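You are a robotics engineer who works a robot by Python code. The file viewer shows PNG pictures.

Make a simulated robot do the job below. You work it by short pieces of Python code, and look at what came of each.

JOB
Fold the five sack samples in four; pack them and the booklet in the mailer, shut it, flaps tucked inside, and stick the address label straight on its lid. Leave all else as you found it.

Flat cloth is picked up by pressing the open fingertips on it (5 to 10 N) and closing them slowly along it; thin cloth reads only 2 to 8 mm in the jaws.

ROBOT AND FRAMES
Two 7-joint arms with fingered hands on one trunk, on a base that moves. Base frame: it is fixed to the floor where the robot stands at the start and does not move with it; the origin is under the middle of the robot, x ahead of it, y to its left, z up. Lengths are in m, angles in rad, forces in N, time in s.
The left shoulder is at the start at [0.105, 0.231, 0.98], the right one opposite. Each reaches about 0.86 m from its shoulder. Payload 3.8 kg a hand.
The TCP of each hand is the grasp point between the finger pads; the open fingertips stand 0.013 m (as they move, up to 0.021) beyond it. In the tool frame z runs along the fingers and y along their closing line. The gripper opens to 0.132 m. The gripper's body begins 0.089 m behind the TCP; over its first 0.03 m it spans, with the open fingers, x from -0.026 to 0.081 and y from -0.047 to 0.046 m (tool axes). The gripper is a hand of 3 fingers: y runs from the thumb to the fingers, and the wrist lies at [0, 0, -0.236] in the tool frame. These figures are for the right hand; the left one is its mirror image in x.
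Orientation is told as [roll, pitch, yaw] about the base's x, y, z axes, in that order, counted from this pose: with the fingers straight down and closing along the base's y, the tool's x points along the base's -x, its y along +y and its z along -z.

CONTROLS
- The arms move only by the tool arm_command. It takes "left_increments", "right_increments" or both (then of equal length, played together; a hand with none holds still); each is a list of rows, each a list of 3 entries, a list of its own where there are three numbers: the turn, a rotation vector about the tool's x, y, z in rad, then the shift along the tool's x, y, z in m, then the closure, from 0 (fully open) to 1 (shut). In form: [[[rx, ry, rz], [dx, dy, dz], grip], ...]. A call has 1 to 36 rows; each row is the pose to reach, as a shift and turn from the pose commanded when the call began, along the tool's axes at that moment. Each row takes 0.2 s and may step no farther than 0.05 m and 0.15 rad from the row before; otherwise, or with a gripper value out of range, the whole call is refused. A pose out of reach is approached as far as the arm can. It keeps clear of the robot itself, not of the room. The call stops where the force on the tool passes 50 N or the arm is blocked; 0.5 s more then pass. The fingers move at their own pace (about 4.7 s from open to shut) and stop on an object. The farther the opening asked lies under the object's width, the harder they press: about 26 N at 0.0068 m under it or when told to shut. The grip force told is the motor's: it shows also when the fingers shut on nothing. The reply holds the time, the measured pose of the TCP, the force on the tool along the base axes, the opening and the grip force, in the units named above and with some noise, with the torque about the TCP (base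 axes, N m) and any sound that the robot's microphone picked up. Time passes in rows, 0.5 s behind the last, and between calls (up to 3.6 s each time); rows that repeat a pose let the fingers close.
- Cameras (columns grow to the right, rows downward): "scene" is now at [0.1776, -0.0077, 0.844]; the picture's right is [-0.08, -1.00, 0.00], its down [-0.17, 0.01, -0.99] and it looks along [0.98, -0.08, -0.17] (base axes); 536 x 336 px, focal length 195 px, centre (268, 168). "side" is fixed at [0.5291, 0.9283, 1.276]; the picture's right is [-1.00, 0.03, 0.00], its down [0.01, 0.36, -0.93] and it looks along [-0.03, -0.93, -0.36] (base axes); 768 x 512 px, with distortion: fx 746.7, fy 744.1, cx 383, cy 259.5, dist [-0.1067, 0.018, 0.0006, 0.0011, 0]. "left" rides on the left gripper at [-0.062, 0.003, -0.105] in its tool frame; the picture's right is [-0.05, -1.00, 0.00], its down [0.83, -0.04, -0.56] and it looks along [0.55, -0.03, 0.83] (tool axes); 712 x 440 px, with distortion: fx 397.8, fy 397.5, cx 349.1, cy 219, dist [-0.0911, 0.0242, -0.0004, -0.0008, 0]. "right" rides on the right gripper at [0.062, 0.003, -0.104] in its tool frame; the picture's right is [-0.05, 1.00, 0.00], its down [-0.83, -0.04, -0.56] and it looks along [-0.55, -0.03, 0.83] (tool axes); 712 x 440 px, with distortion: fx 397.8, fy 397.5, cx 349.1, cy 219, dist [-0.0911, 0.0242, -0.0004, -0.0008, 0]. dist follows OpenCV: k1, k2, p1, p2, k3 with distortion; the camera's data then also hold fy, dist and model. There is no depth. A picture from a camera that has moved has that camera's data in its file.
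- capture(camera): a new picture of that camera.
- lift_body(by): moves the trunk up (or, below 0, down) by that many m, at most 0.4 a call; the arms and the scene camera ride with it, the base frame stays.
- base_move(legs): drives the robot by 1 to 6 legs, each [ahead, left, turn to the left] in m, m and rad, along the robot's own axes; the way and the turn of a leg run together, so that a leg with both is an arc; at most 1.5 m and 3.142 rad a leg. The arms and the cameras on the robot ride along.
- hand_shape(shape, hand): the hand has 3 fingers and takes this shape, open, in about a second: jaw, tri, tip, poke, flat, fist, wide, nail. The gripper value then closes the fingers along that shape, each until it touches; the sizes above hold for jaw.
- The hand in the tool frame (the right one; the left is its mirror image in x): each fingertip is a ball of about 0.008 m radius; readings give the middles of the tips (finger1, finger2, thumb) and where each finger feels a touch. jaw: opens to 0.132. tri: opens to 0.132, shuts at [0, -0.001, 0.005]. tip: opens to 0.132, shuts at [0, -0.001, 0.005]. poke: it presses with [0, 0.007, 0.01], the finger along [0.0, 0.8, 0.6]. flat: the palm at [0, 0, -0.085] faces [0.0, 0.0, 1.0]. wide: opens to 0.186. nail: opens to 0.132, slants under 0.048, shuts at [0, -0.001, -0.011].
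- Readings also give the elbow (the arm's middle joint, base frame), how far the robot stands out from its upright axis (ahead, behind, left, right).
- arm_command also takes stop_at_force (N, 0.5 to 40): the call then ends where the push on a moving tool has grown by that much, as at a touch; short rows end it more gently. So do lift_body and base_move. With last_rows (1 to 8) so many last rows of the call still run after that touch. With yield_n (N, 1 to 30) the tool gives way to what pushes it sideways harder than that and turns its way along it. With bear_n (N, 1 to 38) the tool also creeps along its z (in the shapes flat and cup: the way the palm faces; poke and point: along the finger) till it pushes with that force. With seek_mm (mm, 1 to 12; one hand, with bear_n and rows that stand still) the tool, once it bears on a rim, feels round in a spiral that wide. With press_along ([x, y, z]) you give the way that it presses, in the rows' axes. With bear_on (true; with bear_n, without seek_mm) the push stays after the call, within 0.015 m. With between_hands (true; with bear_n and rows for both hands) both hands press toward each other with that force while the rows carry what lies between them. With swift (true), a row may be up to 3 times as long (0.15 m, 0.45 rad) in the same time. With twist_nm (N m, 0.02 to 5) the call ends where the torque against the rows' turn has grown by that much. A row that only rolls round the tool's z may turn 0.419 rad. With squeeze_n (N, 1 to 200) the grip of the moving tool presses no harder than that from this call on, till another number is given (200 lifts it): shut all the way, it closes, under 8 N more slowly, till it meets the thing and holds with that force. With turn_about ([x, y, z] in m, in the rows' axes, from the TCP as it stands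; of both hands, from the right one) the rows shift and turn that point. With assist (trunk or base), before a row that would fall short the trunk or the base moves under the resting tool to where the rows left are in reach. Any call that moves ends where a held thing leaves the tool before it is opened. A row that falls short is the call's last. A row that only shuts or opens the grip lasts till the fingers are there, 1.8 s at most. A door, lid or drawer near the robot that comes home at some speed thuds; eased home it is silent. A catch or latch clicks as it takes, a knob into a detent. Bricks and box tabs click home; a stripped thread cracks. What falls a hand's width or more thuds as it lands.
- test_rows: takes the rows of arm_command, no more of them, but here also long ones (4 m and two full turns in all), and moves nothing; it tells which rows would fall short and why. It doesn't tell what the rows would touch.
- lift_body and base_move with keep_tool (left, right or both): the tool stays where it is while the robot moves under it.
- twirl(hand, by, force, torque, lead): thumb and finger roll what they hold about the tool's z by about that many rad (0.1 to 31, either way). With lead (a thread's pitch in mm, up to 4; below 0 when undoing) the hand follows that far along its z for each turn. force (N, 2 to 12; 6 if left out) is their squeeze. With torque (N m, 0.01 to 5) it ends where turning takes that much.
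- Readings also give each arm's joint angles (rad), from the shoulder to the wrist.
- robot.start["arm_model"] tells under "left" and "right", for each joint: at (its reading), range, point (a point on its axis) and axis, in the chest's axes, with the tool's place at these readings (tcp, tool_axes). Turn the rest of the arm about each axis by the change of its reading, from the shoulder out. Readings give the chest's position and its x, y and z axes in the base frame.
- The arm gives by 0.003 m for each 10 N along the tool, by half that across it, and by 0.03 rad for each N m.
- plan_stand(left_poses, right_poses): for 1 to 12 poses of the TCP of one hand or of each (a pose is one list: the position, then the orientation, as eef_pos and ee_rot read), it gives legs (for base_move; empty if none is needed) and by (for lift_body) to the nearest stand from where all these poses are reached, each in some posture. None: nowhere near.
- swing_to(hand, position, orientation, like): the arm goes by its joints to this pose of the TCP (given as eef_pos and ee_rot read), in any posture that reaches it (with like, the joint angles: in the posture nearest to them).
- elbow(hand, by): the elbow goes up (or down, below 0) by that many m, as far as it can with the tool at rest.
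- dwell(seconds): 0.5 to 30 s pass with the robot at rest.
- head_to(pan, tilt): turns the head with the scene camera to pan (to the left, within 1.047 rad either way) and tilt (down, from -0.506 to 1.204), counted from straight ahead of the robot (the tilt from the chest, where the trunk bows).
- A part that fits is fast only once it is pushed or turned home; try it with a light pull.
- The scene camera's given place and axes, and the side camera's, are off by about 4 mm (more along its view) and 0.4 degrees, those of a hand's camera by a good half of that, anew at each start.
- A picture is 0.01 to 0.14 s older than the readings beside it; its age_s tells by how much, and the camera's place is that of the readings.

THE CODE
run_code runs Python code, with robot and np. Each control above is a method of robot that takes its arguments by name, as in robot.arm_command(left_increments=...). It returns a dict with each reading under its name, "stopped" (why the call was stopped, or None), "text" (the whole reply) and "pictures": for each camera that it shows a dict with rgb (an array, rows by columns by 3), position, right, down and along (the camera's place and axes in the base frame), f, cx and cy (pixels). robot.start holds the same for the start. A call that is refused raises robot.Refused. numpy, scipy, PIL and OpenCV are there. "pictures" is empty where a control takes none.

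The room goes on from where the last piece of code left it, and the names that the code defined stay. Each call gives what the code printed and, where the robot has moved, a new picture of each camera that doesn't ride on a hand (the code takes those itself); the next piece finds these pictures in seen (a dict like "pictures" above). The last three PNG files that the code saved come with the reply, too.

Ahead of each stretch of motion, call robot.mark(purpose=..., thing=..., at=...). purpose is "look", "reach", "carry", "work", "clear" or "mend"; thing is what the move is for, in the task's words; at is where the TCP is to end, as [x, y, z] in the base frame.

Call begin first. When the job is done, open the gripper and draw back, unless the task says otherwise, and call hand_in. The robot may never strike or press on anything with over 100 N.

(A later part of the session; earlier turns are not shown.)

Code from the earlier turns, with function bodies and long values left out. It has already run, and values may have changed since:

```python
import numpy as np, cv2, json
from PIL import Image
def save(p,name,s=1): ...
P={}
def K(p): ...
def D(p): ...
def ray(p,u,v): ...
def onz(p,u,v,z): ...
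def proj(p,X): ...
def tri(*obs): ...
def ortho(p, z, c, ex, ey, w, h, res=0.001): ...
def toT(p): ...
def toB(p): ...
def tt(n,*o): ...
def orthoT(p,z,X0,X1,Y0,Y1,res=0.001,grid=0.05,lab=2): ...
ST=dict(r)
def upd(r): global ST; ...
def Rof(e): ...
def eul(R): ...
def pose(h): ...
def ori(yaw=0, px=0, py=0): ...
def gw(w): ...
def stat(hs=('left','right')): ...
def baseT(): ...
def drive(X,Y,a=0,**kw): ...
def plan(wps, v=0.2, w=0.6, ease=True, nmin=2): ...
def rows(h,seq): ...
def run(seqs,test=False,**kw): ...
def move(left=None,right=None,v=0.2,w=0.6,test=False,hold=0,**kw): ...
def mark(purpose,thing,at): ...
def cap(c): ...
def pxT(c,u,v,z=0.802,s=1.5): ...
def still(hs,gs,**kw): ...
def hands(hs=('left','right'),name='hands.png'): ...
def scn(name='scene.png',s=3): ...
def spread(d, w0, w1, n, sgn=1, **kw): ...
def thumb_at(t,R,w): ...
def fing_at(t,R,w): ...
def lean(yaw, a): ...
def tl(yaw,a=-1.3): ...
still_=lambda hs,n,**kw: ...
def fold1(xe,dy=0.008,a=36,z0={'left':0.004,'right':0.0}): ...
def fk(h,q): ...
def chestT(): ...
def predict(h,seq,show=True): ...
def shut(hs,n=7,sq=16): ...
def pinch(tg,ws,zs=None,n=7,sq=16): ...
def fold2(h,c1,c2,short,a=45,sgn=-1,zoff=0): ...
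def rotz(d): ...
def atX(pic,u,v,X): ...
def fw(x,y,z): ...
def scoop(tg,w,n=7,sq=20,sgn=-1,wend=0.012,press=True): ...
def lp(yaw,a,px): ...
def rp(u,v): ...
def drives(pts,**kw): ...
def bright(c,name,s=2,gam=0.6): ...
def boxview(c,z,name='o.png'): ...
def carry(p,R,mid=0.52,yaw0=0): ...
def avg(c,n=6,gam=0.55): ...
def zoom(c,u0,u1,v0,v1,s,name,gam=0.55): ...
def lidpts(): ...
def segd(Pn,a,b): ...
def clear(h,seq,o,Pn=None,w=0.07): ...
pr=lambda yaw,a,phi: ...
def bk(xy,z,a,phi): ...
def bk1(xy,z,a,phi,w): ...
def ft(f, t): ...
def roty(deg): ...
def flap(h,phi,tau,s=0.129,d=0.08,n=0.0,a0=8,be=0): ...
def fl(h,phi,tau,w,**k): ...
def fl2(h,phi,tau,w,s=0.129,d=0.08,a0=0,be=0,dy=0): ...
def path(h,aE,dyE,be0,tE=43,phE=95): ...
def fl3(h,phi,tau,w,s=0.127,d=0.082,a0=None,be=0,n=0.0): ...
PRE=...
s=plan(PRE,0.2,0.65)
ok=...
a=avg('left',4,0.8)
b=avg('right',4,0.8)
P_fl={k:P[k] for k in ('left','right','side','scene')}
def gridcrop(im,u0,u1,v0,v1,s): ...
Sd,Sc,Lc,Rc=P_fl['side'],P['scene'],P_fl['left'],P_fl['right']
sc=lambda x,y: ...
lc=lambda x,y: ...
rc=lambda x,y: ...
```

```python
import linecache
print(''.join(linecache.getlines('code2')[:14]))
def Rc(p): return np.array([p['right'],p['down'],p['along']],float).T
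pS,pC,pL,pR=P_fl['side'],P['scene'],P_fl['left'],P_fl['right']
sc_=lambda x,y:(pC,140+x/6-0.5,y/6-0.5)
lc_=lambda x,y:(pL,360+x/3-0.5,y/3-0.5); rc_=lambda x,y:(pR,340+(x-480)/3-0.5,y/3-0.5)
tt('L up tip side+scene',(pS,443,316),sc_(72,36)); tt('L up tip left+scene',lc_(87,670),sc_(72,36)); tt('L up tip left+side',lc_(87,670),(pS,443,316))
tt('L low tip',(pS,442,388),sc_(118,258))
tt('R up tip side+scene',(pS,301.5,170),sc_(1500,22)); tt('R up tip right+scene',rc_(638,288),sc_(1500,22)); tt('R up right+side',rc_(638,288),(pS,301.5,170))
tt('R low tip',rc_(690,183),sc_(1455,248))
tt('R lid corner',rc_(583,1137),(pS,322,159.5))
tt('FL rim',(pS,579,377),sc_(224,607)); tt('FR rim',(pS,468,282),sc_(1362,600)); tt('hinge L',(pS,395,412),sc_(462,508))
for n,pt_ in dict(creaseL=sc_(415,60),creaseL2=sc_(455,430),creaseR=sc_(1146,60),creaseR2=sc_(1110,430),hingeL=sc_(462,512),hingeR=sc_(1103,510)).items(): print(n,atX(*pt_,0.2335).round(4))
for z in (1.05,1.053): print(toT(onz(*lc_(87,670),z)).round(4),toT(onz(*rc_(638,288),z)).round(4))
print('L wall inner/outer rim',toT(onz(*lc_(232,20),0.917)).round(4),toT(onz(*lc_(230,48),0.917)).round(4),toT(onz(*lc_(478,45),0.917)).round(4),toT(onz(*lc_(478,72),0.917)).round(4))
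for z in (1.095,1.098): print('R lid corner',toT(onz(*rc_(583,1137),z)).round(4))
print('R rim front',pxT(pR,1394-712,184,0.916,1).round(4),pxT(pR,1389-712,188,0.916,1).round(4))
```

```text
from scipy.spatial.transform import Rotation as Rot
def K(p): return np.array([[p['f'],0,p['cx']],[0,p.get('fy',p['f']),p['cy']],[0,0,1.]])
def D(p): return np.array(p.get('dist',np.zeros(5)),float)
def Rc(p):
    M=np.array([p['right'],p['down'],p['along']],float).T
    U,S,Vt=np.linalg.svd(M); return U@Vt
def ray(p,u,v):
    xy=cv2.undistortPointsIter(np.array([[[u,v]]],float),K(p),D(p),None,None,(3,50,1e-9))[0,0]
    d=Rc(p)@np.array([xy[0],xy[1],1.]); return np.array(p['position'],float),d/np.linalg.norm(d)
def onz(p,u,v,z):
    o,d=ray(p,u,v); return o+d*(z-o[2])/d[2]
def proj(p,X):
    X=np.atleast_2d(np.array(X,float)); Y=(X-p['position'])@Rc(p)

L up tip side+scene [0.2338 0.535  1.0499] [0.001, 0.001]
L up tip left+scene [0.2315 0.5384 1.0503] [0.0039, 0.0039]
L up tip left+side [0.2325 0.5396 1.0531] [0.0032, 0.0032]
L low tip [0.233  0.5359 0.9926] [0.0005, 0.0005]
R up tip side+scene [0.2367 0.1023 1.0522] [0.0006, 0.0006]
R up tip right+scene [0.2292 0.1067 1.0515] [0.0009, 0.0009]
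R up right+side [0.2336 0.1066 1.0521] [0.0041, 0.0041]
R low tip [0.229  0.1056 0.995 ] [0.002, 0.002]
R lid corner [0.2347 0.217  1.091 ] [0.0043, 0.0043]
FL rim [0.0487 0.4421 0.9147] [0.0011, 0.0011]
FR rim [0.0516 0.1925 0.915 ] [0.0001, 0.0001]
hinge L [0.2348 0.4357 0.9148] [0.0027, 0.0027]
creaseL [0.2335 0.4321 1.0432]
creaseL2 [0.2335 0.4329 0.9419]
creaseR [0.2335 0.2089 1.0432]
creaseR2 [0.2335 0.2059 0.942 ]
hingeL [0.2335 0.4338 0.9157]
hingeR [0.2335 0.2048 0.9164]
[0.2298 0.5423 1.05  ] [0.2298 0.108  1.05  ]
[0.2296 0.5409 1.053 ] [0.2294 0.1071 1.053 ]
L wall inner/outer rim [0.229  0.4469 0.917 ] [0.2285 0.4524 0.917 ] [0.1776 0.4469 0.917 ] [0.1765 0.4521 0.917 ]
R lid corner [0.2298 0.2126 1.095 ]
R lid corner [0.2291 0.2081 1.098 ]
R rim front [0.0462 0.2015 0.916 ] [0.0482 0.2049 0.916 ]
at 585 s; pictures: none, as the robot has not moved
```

```python
def Rc(p):
    M=np.array([p['right'],p['down'],p['along']],float).T
    U_,S_,Vt_=np.linalg.svd(M); return U_@Vt_
for h,pic in (('left',pL),('right',pR)):
    p,R=pose(h); print(h,[proj(pic,toB(p+R@np.array(t))).round(1).tolist() for t in ST[h+'_fingertips']],[ (2*proj(pS,toB(p+R@np.array(t)))).round(0).tolist() for t in ST[h+'_fingertips']])
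GEO={'left':dict(X=0.231,Y=0.4375,z=0.918,sg=1),'right':dict(X=0.2305,Y=0.2105,z=0.916,sg=-1)}
HS=('left','right')
wp={h:[fl3(h,0,0,0.032,s=0.155,be=12),fl3(h,0,0,0.018,s=0.126,be=6)] for h in HS}
s=plan(wp,0.04,0.3)
for h in HS:
    o=predict(h,s[h],False); print(h,len(o),max(x[3] for x in o).round(4),o[-1][0].round(2))
mark('reach',"mailer's side flaps",wp['left'][-1][0]); run(s); stat(); hands()
```

```text
left [[[267.3, 150.6]], [[272.2, 218.4]], [[430.2, 195.8]]] [[[774.0, 490.0]], [[798.0, 523.0]], [[916.0, 519.0]]]
right [[[429.2, 151.7]], [[426.0, 217.0]], [[268.9, 196.3]]] [[[644.0, 295.0]], [[654.0, 304.0]], [[567.0, 284.0]]]
left 8 0.0001 [ 2.08  0.99 -1.2   1.09 -1.38  1.69 -2.53]
right 8 0.0001 [ 2.1   0.91 -1.18  1.08  1.61 -1.78 -2.49]
left p [0.2297 0.5193 1.0486] rot [  6.   -9.  -89.8] F [ 0.7  0.3 -1.4] w 0.0177 ff 0.0 q [ 2.08  0.99 -1.19  1.09 -1.39  1.69 -2.52]
right p [0.2299 0.1283 1.0472] rot [-5.9 -0.1 89.9] F [ 0.1 -0.  -0.1] w 0.0183 ff 0.1 q [ 2.1   0.92 -1.2   1.07  1.63 -1.78 -2.5 ]
  > left joints allow a turn about the tool's z of: [0.349, -5.585]
  > right joints allow a turn about the tool's z of: [5.411, -0.349]
  > stops so far: 1
at 587 s; pictures: scene, side, hands.png
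```

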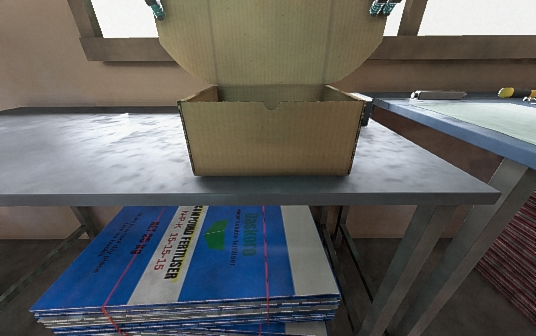

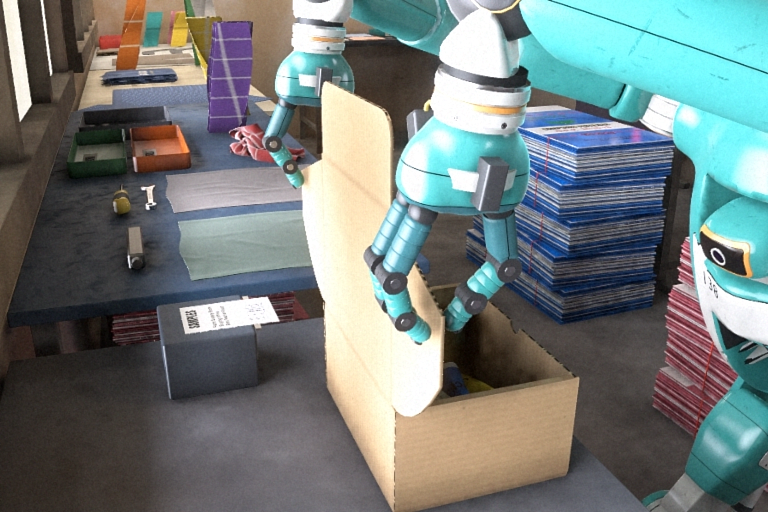

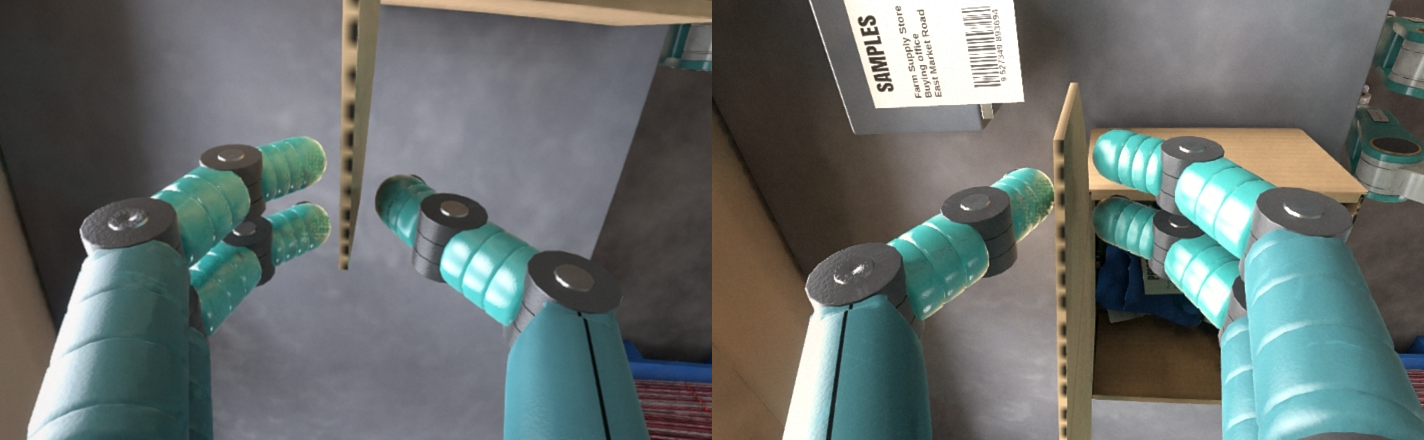

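```python
P_lab3=P['right']
mark('work',"mailer's side flaps",fl3('left',104,0,0,s=0.126)[0])
r=run({h:[(*pose(h),g_) for g_ in (gw(0.013),gw(0.008),gw(0.003),1,1,1)] for h in HS},squeeze_n=8); stat()
wp={h:[fl3(h,ph,0,0,s=0.126,be=6-ph*0.05) for ph in (8,16,25,35,45,55)] for h in HS}
s=plan(wp,0.08,0.45); run(s); stat(); hands(); scn()
```

```text
left p [0.2299 0.5194 1.0486] rot [  6.   -9.  -89.8] F [ 0.7  0.3 -1.5] w 0.0048 ff 8.0 q [ 2.08  0.99 -1.19  1.09 -1.39  1.69 -2.52]
right p [0.2298 0.1286 1.0472] rot [-6.  -0.1 90. ] F [ 0.2 -0.3  0.2] w 0.0036 ff 8.5 q [ 2.1   0.92 -1.2   1.08  1.63 -1.78 -2.5 ]
  > left_touch: [[-0.0108, 0.0013, 0.0044], [0.0121, 0.0019, 0.0042], [-0.0004, -0.0009, 0.0029]]
  > right_touch: [[0.0133, 0.0014, 0.0051], [-0.0107, 0.0021, 0.0053], [0.0008, -0.0011, 0.002]]
  > left joints allow a turn about the tool's z of: [0.349, -5.585]
  > right joints allow a turn about the tool's z of: [5.411, -0.349]
  > stops so far: 1
left p [0.1633 0.4857 1.0479] rot [  3.4  -8.9 -34.9] F [ 0.8  2.3 -1.1] w 0.0045 ff 8.0 q [ 2.14  1.09 -1.26  1.53 -1.4   1.66 -1.24]
right p [0.1632 0.1631 1.0469] rot [-3.6  0.1 35.1] F [-0.3 -2.4  1. ] w 0.0027 ff 7.2 q [ 2.13  0.96 -1.21  1.35  1.72 -1.84 -1.29]
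  > left_touch: [[-0.0109, 0.0023, 0.0032], [0.0121, 0.0036, 0.0043], [-0.0003, -0.0004, 0.0036]]
  > right_touch: [[0.0113, 0.0013, 0.0051], [-0.0122, 0.0022, 0.0045], [0.0003, -0.0016, 0.0027]]
  > left joints allow a turn about the tool's z of: [1.745, -4.189]
  > right joints allow a turn about the tool's z of: [4.363, -1.571]
  > stops so far: 1
at 592 s; pictures: scene, side, hands.png, scene.png
```

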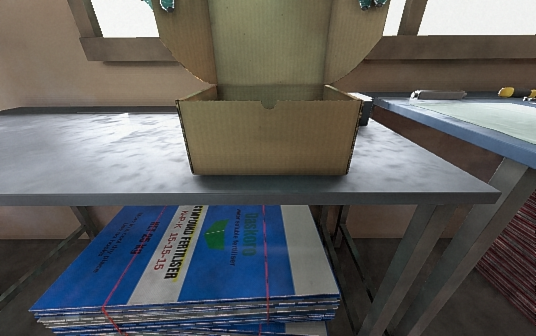

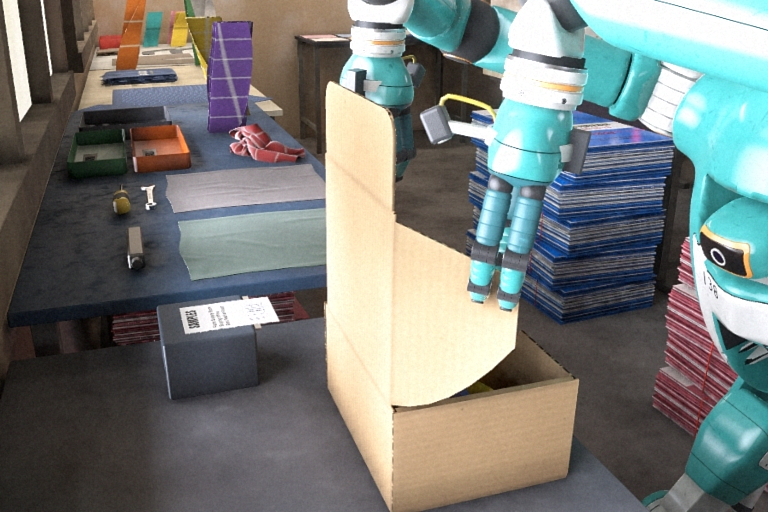

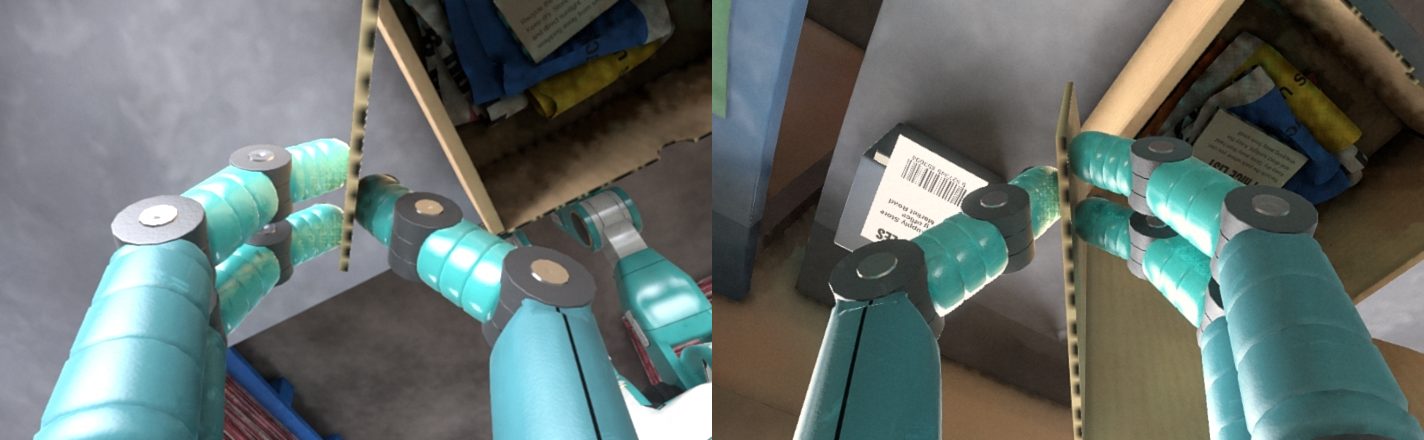

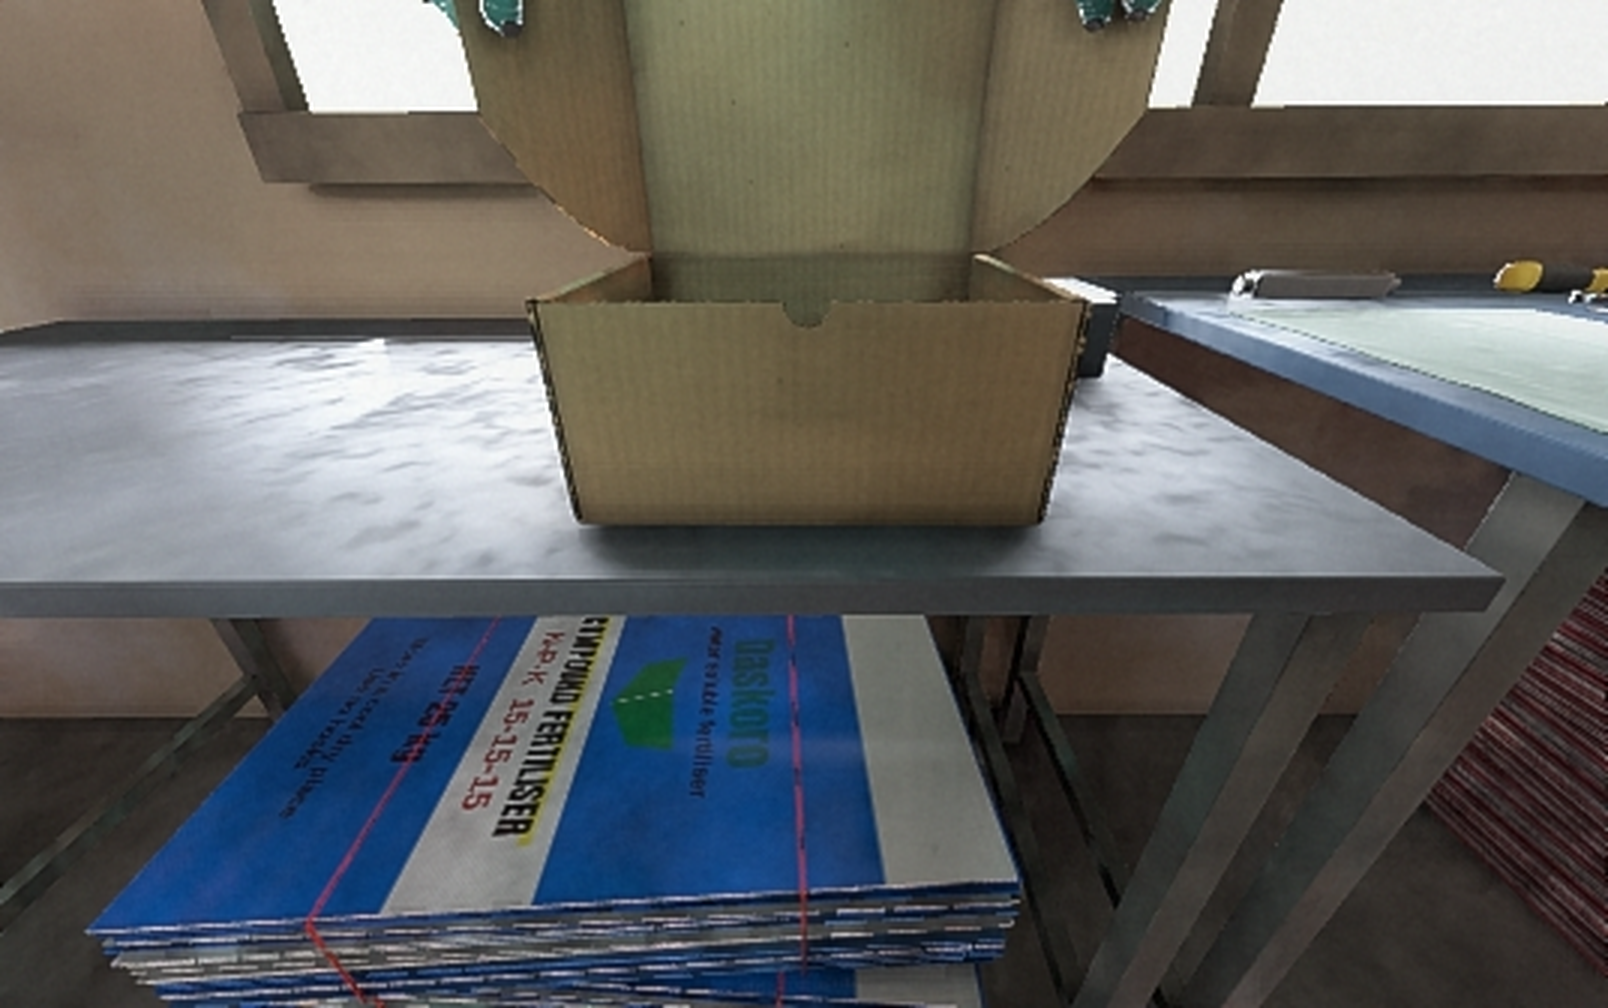

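```python
GEO['left']['Y']=0.436; GEO['right']['Y']=0.209
wp={h:[fl3(h,ph,0,0,s=0.126,be=6-ph*0.06) for ph in (62,70,80,90,100)] for h in HS}
s=plan(wp,0.08,0.45); run(s); stat(); print(ST['left_wrist_torque'],ST['right_wrist_torque']); hands(); scn(); zoom('left',250,600,0,300,4,'z.png',0.55)
```

```text
left p [0.1493 0.4209 1.0499] rot [-0.2 -9.  10.1] F [ 1.   1.2 -1.9] w 0.0042 ff 7.5 q [ 2.23  0.93 -1.34  1.5  -1.39  1.67 -0.32]
right p [0.1493 0.2243 1.0467] rot [  0.1   0.3 -10. ] F [-1.  -1.3  2.5] w 0.0027 ff 7.8 q [ 2.15  0.85 -1.23  1.31  1.8  -1.81 -0.41]
  > left_touch: [[-0.011, 0.002, 0.0038], [0.0121, 0.0041, 0.0045], [-0.0005, -0.0009, 0.0031]]
  > right_touch: [[0.0112, 0.0009, 0.0044], [-0.0118, 0.0015, 0.0053], [0.0003, -0.0012, 0.0032]]
  > left joints allow a turn about the tool's z of: [2.618, -3.316]
  > right joints allow a turn about the tool's z of: [3.491, -2.618]
  > stops so far: 1
[-0.04, 0.09, -0.02] [0.03, -0.02, 0.01]
at 595 s; pictures: scene, side, hands.png, scene.png, z.png
```

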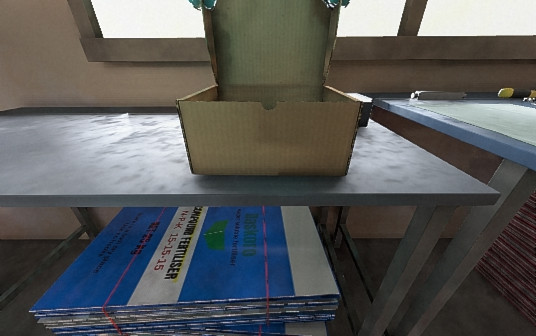

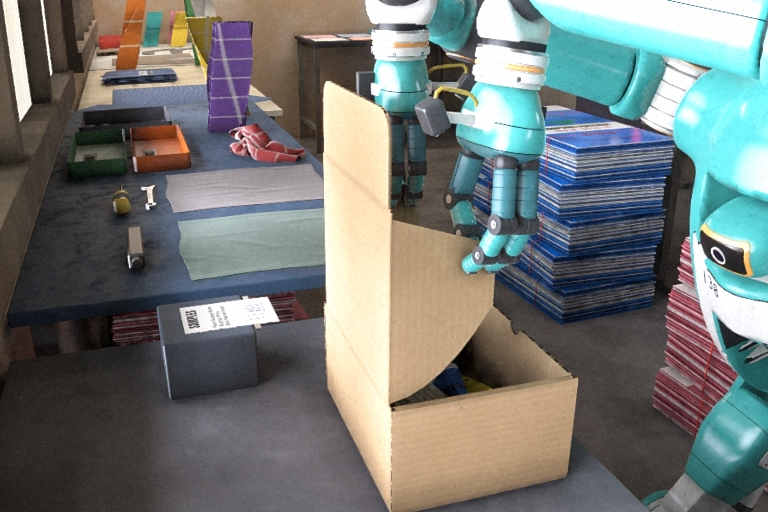

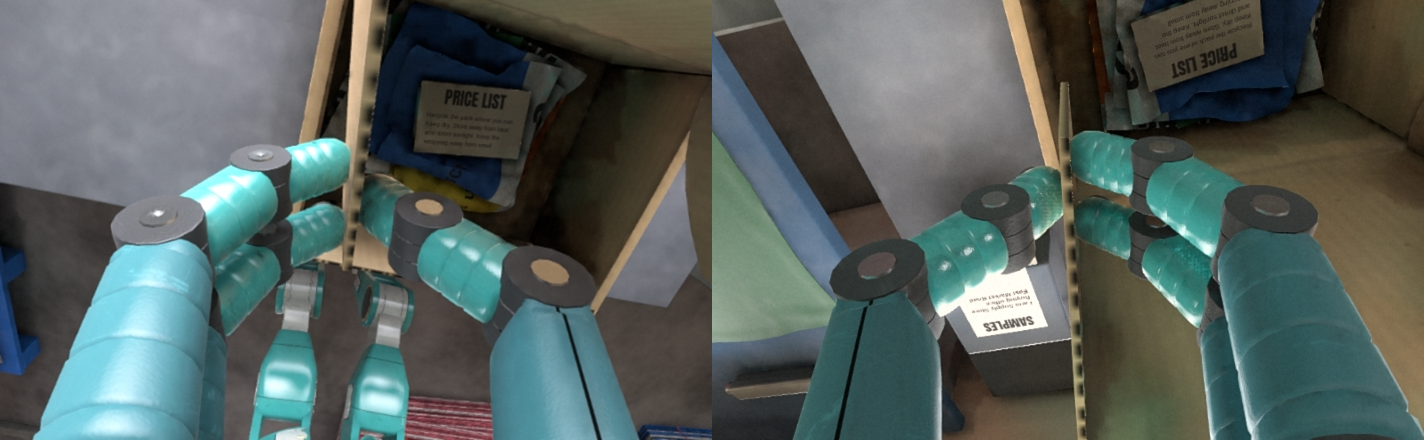

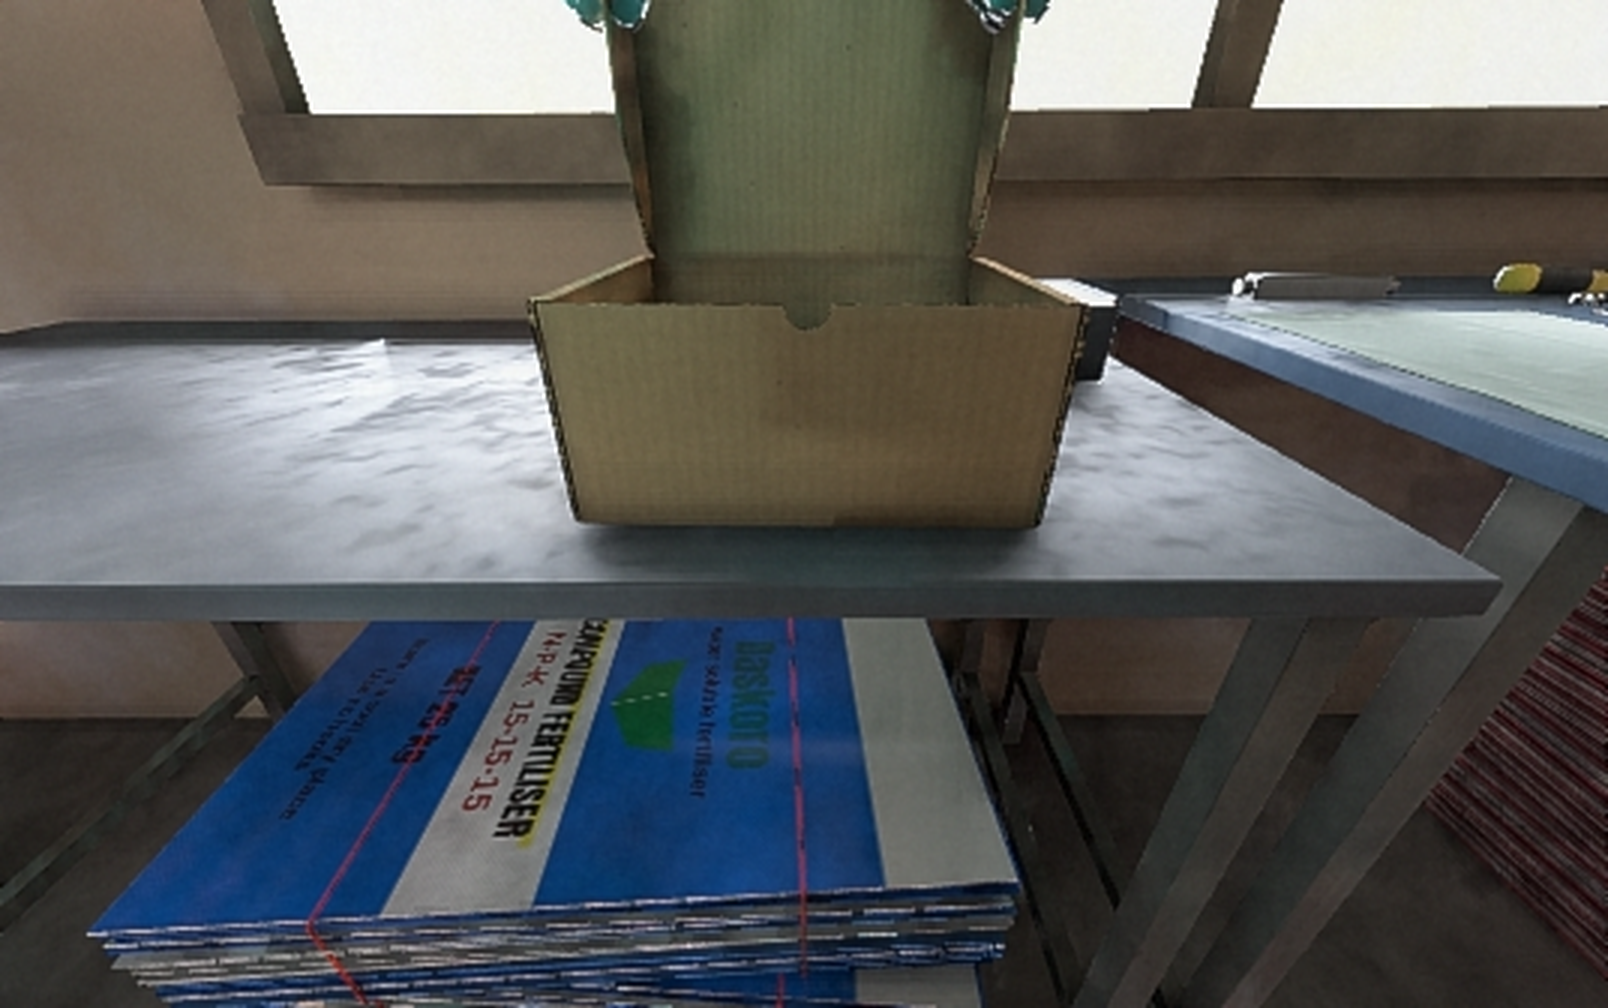

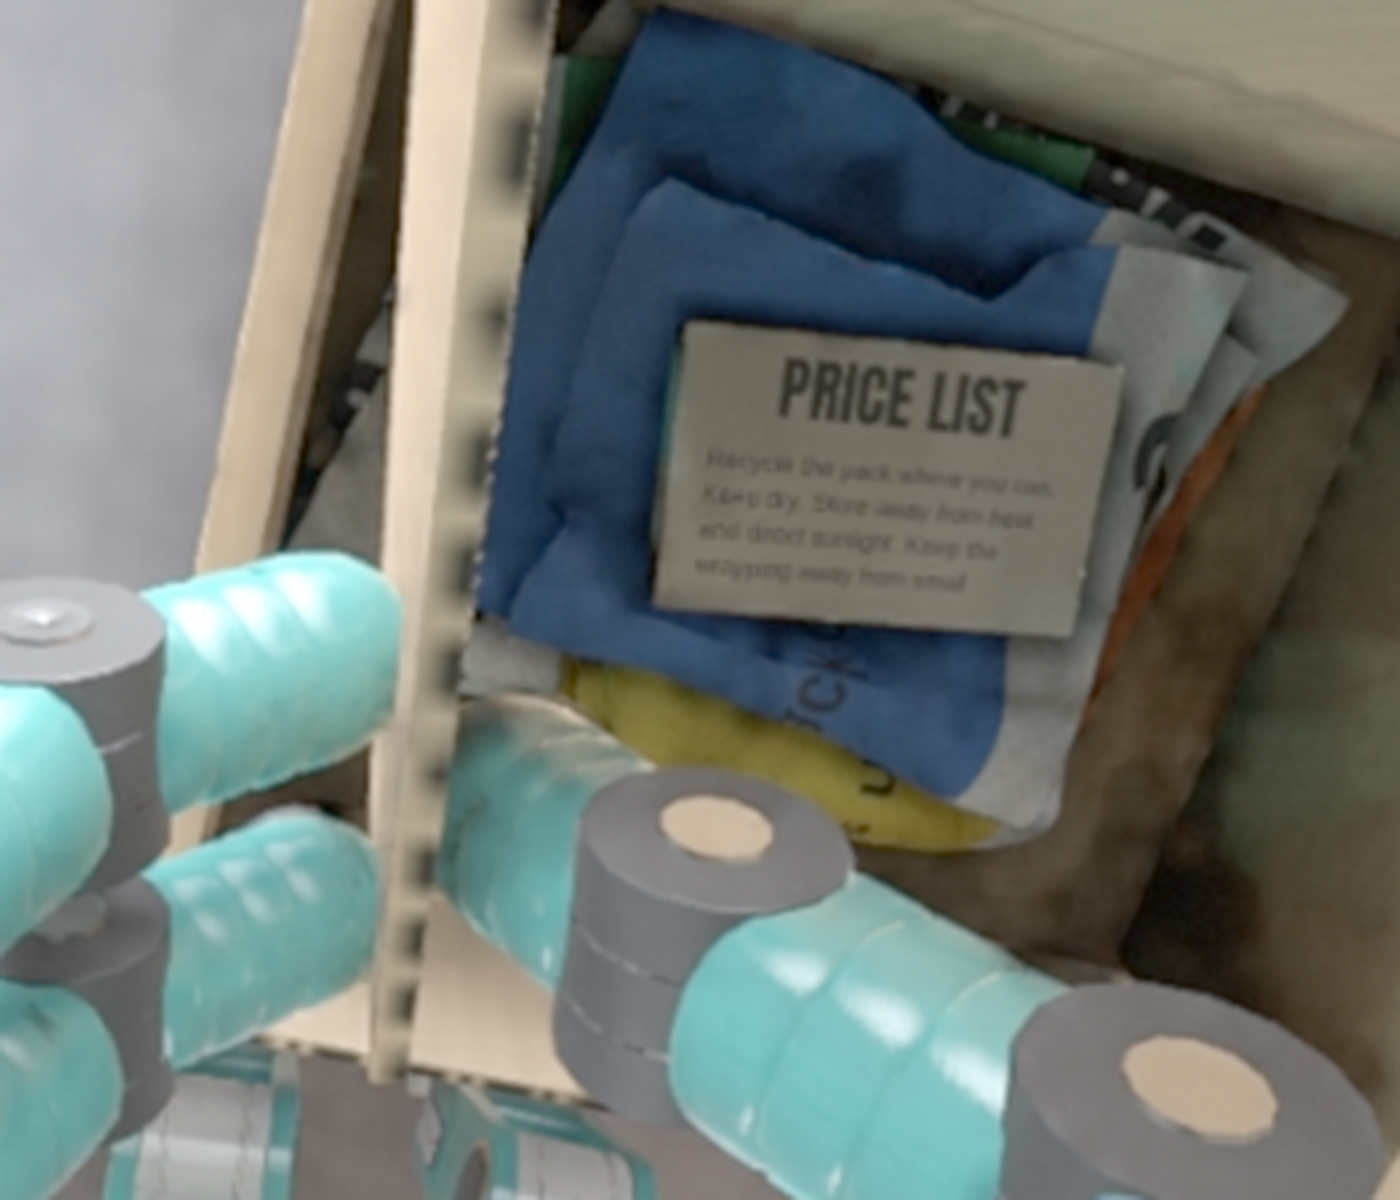

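```python
GEO['left']['z']=0.9165; GEO['right']['z']=0.9165
mark('work',"mailer's lid",fl3('left',95,45,0,s=0.126)[0])
wp={h:[fl3(h,100-t*0.12,t,0,s=0.126,be=0) for t in (6,12,18,25)] for h in HS}
s=plan(wp,0.06,0.3); run(s); stat(); print(ST['left_wrist_torque'],ST['right_wrist_torque']); hands(); scn(); save(cap('side'),'side.png',2)
```

```text
left p [0.1015 0.4261 1.0007] rot [ -3.8 -33.9   8.4] F [ 2.3  2.2 -1. ] w 0.0042 ff 8.1 q [ 2.18  1.11 -1.41  2.19 -1.85  1.48  0.15]
right p [0.1017 0.2191 1.0006] rot [  3.5 -24.9  -7.8] F [-0.3 -0.2  2.5] w 0.003 ff 7.9 q [ 2.08  1.09 -1.26  2.06  1.43 -1.54  0.  ]
  > left_touch: [[-0.0121, 0.002, 0.0053], [0.0112, 0.0024, 0.0037], [-0.0006, -0.0013, 0.0032]]
  > right_touch: [[0.0109, 0.0009, 0.0039], [-0.0121, 0.0017, 0.0056], [0.0001, -0.0014, 0.0035]]
  > left joints allow a turn about the tool's z of: [3.142, -2.967]
  > right joints allow a turn about the tool's z of: [2.967, -2.967]
  > stops so far: 1
[-0.19, 0.08, -0.13] [-0.05, -0.05, 0.01]
at 598 s; pictures: scene, side, hands.png, scene.png, side.png
```

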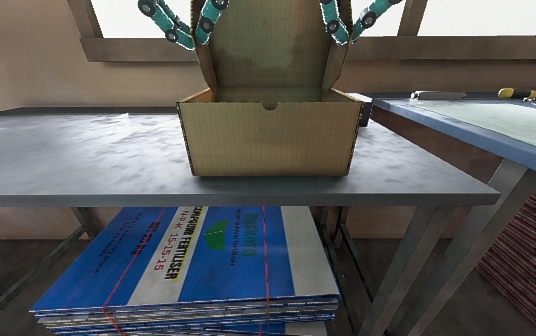

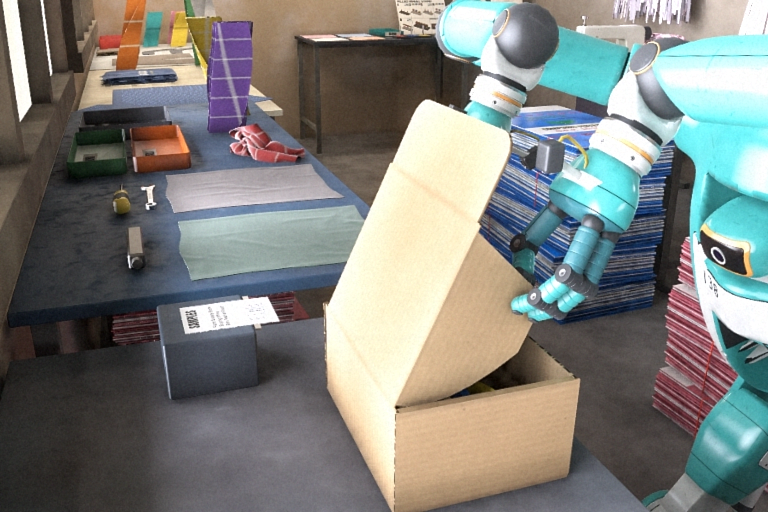

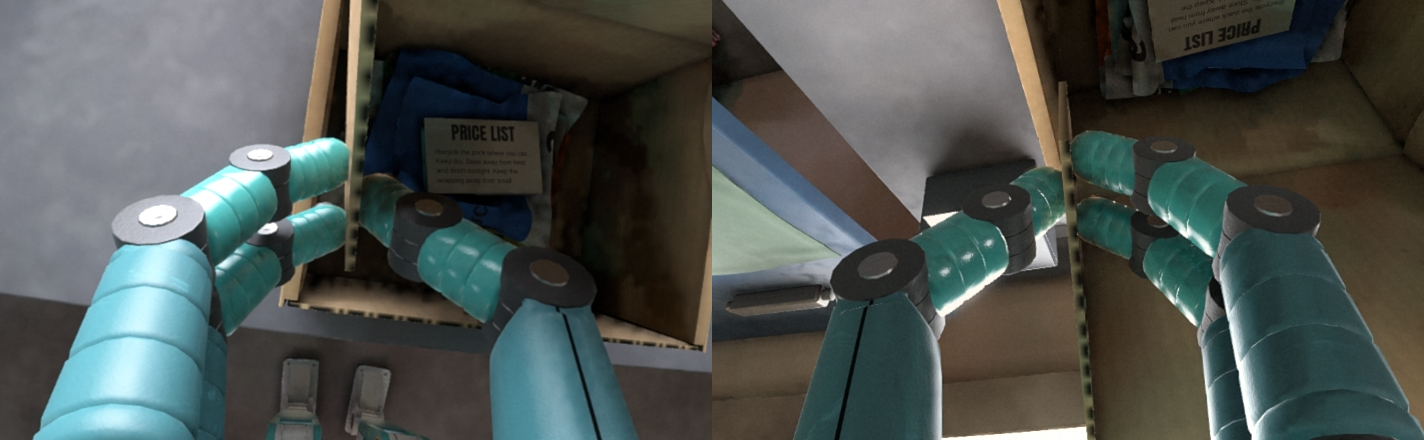

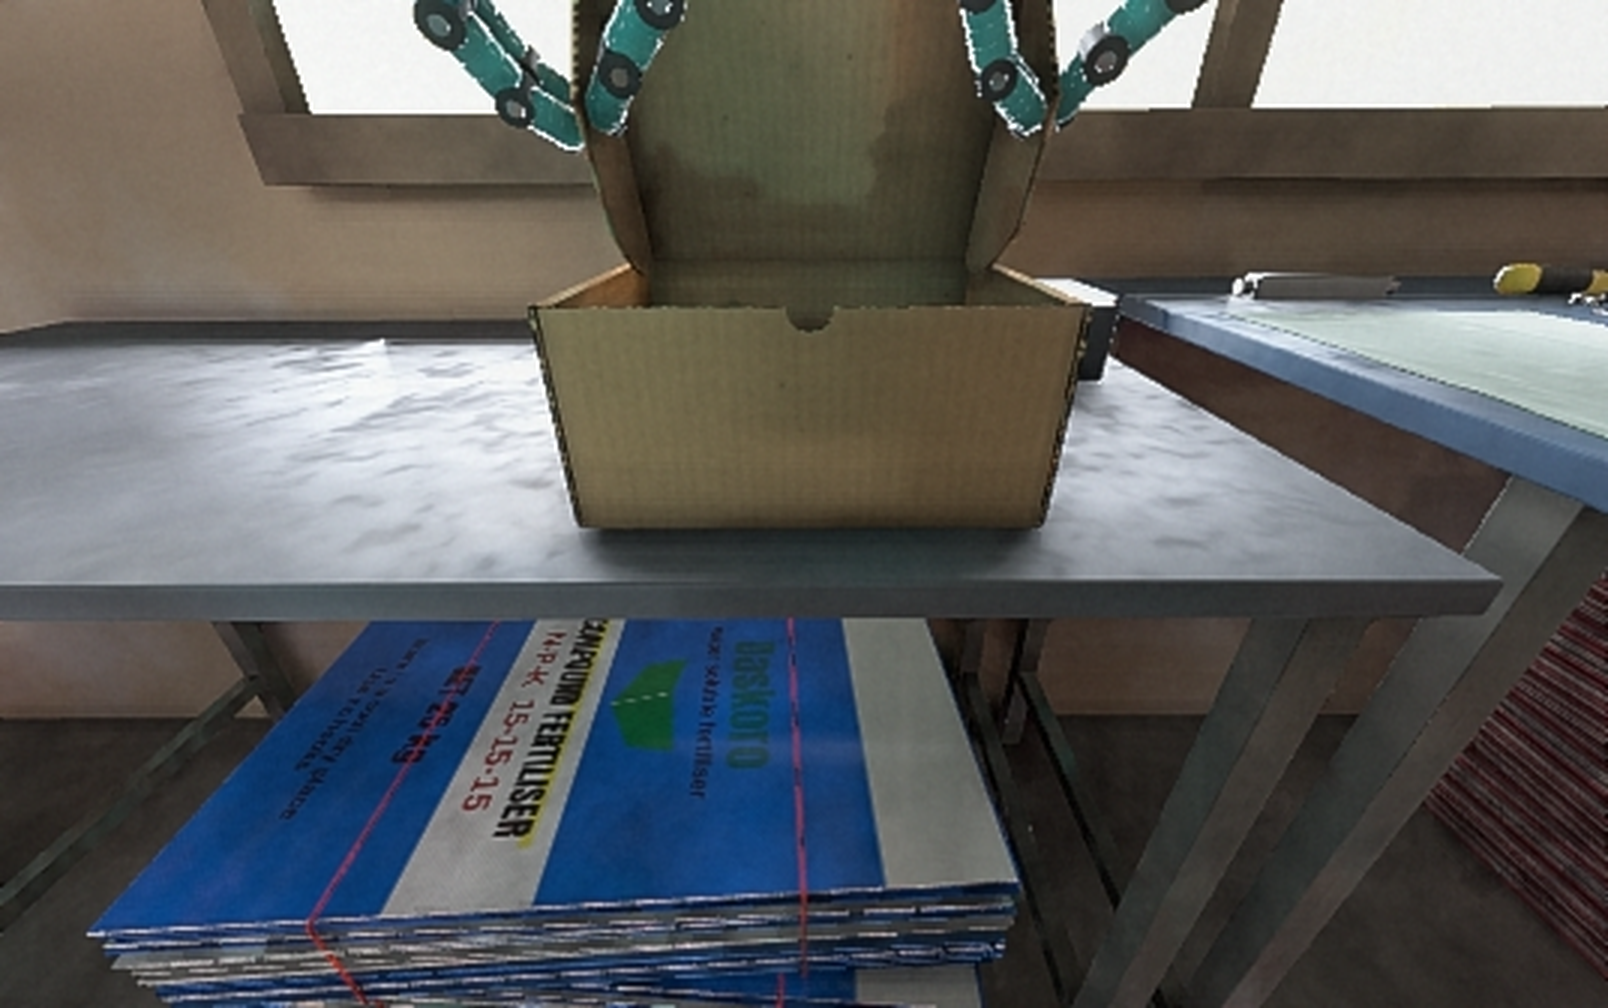

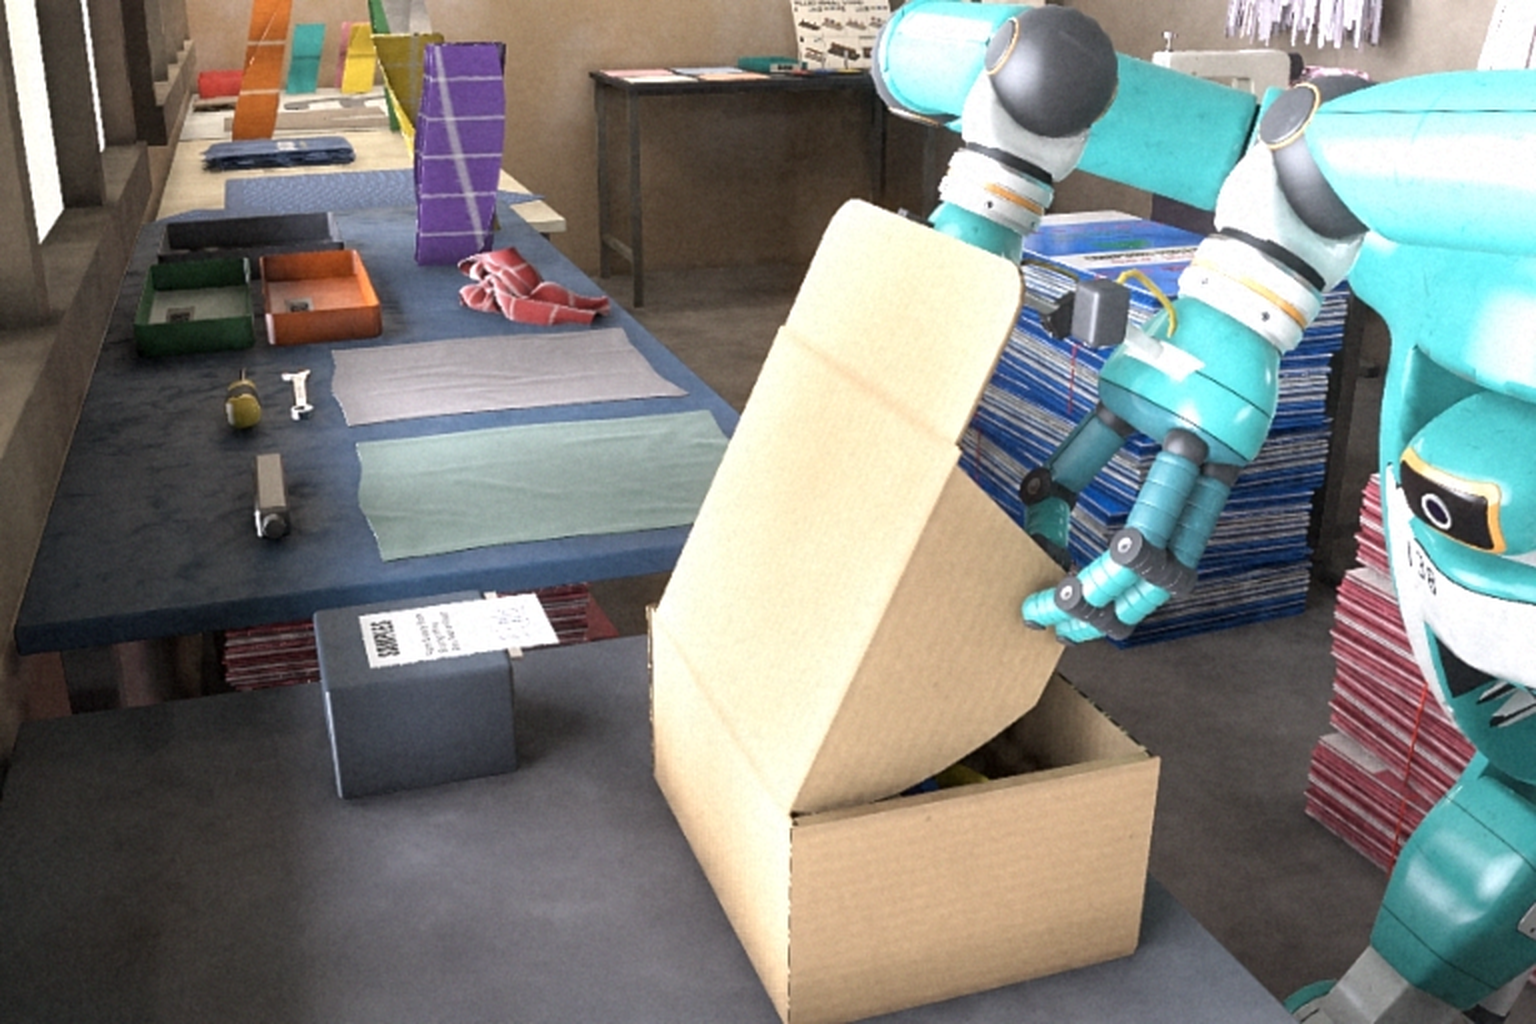

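```python
wp={h:[fl3(h,97-(t-25)*0.16,t,0,s=0.126,be=0) for t in (30,35,40,46)] for h in HS}
s=plan(wp,0.06,0.3)
for h in HS:
    o=predict(h,s[h],False); print(h,len(o),max(x[3] for x in o).round(4),o[-1][0].round(2))
run(s); stat(); print(ST['left_wrist_torque'],ST['right_wrist_torque']); hands(); scn(); save(cap('side'),'side.png',2)
```

```text
left 8 0.0 [ 2.04  1.03 -1.61  2.5  -2.51  1.66  0.5 ]
right 8 0.0 [ 1.97  1.08 -1.42  2.43  0.84 -1.6   0.34]
left p [0.0799 0.4307 0.9475] rot [ -4.6 -54.8   6.4] F [ 2.8  2.9 -1.6] w 0.0039 ff 8.2 q [ 2.05  1.03 -1.61  2.5  -2.5   1.66  0.5 ]
right p [0.0804 0.2139 0.9481] rot [  3.6 -45.8  -4.9] F [1.  0.2 2.2] w 0.003 ff 7.9 q [ 1.98  1.08 -1.44  2.43  0.85 -1.59  0.34]
  > left_touch: [[-0.0122, 0.0022, 0.0047], [0.0115, 0.002, 0.0039], [-0.0002, -0.0014, 0.0029]]
  > right_touch: [[0.0112, 0.0012, 0.0041], [-0.0119, 0.0015, 0.0046], [0.0004, -0.0019, 0.0029]]
  > left joints allow a turn about the tool's z of: [4.189, -3.142]
  > right joints allow a turn about the tool's z of: [3.142, -4.014]
  > stops so far: 1
[-0.18, -0.01, -0.26] [-0.09, 0.02, -0.05]
at 600 s; pictures: scene, side, hands.png, scene.png, side.png
```

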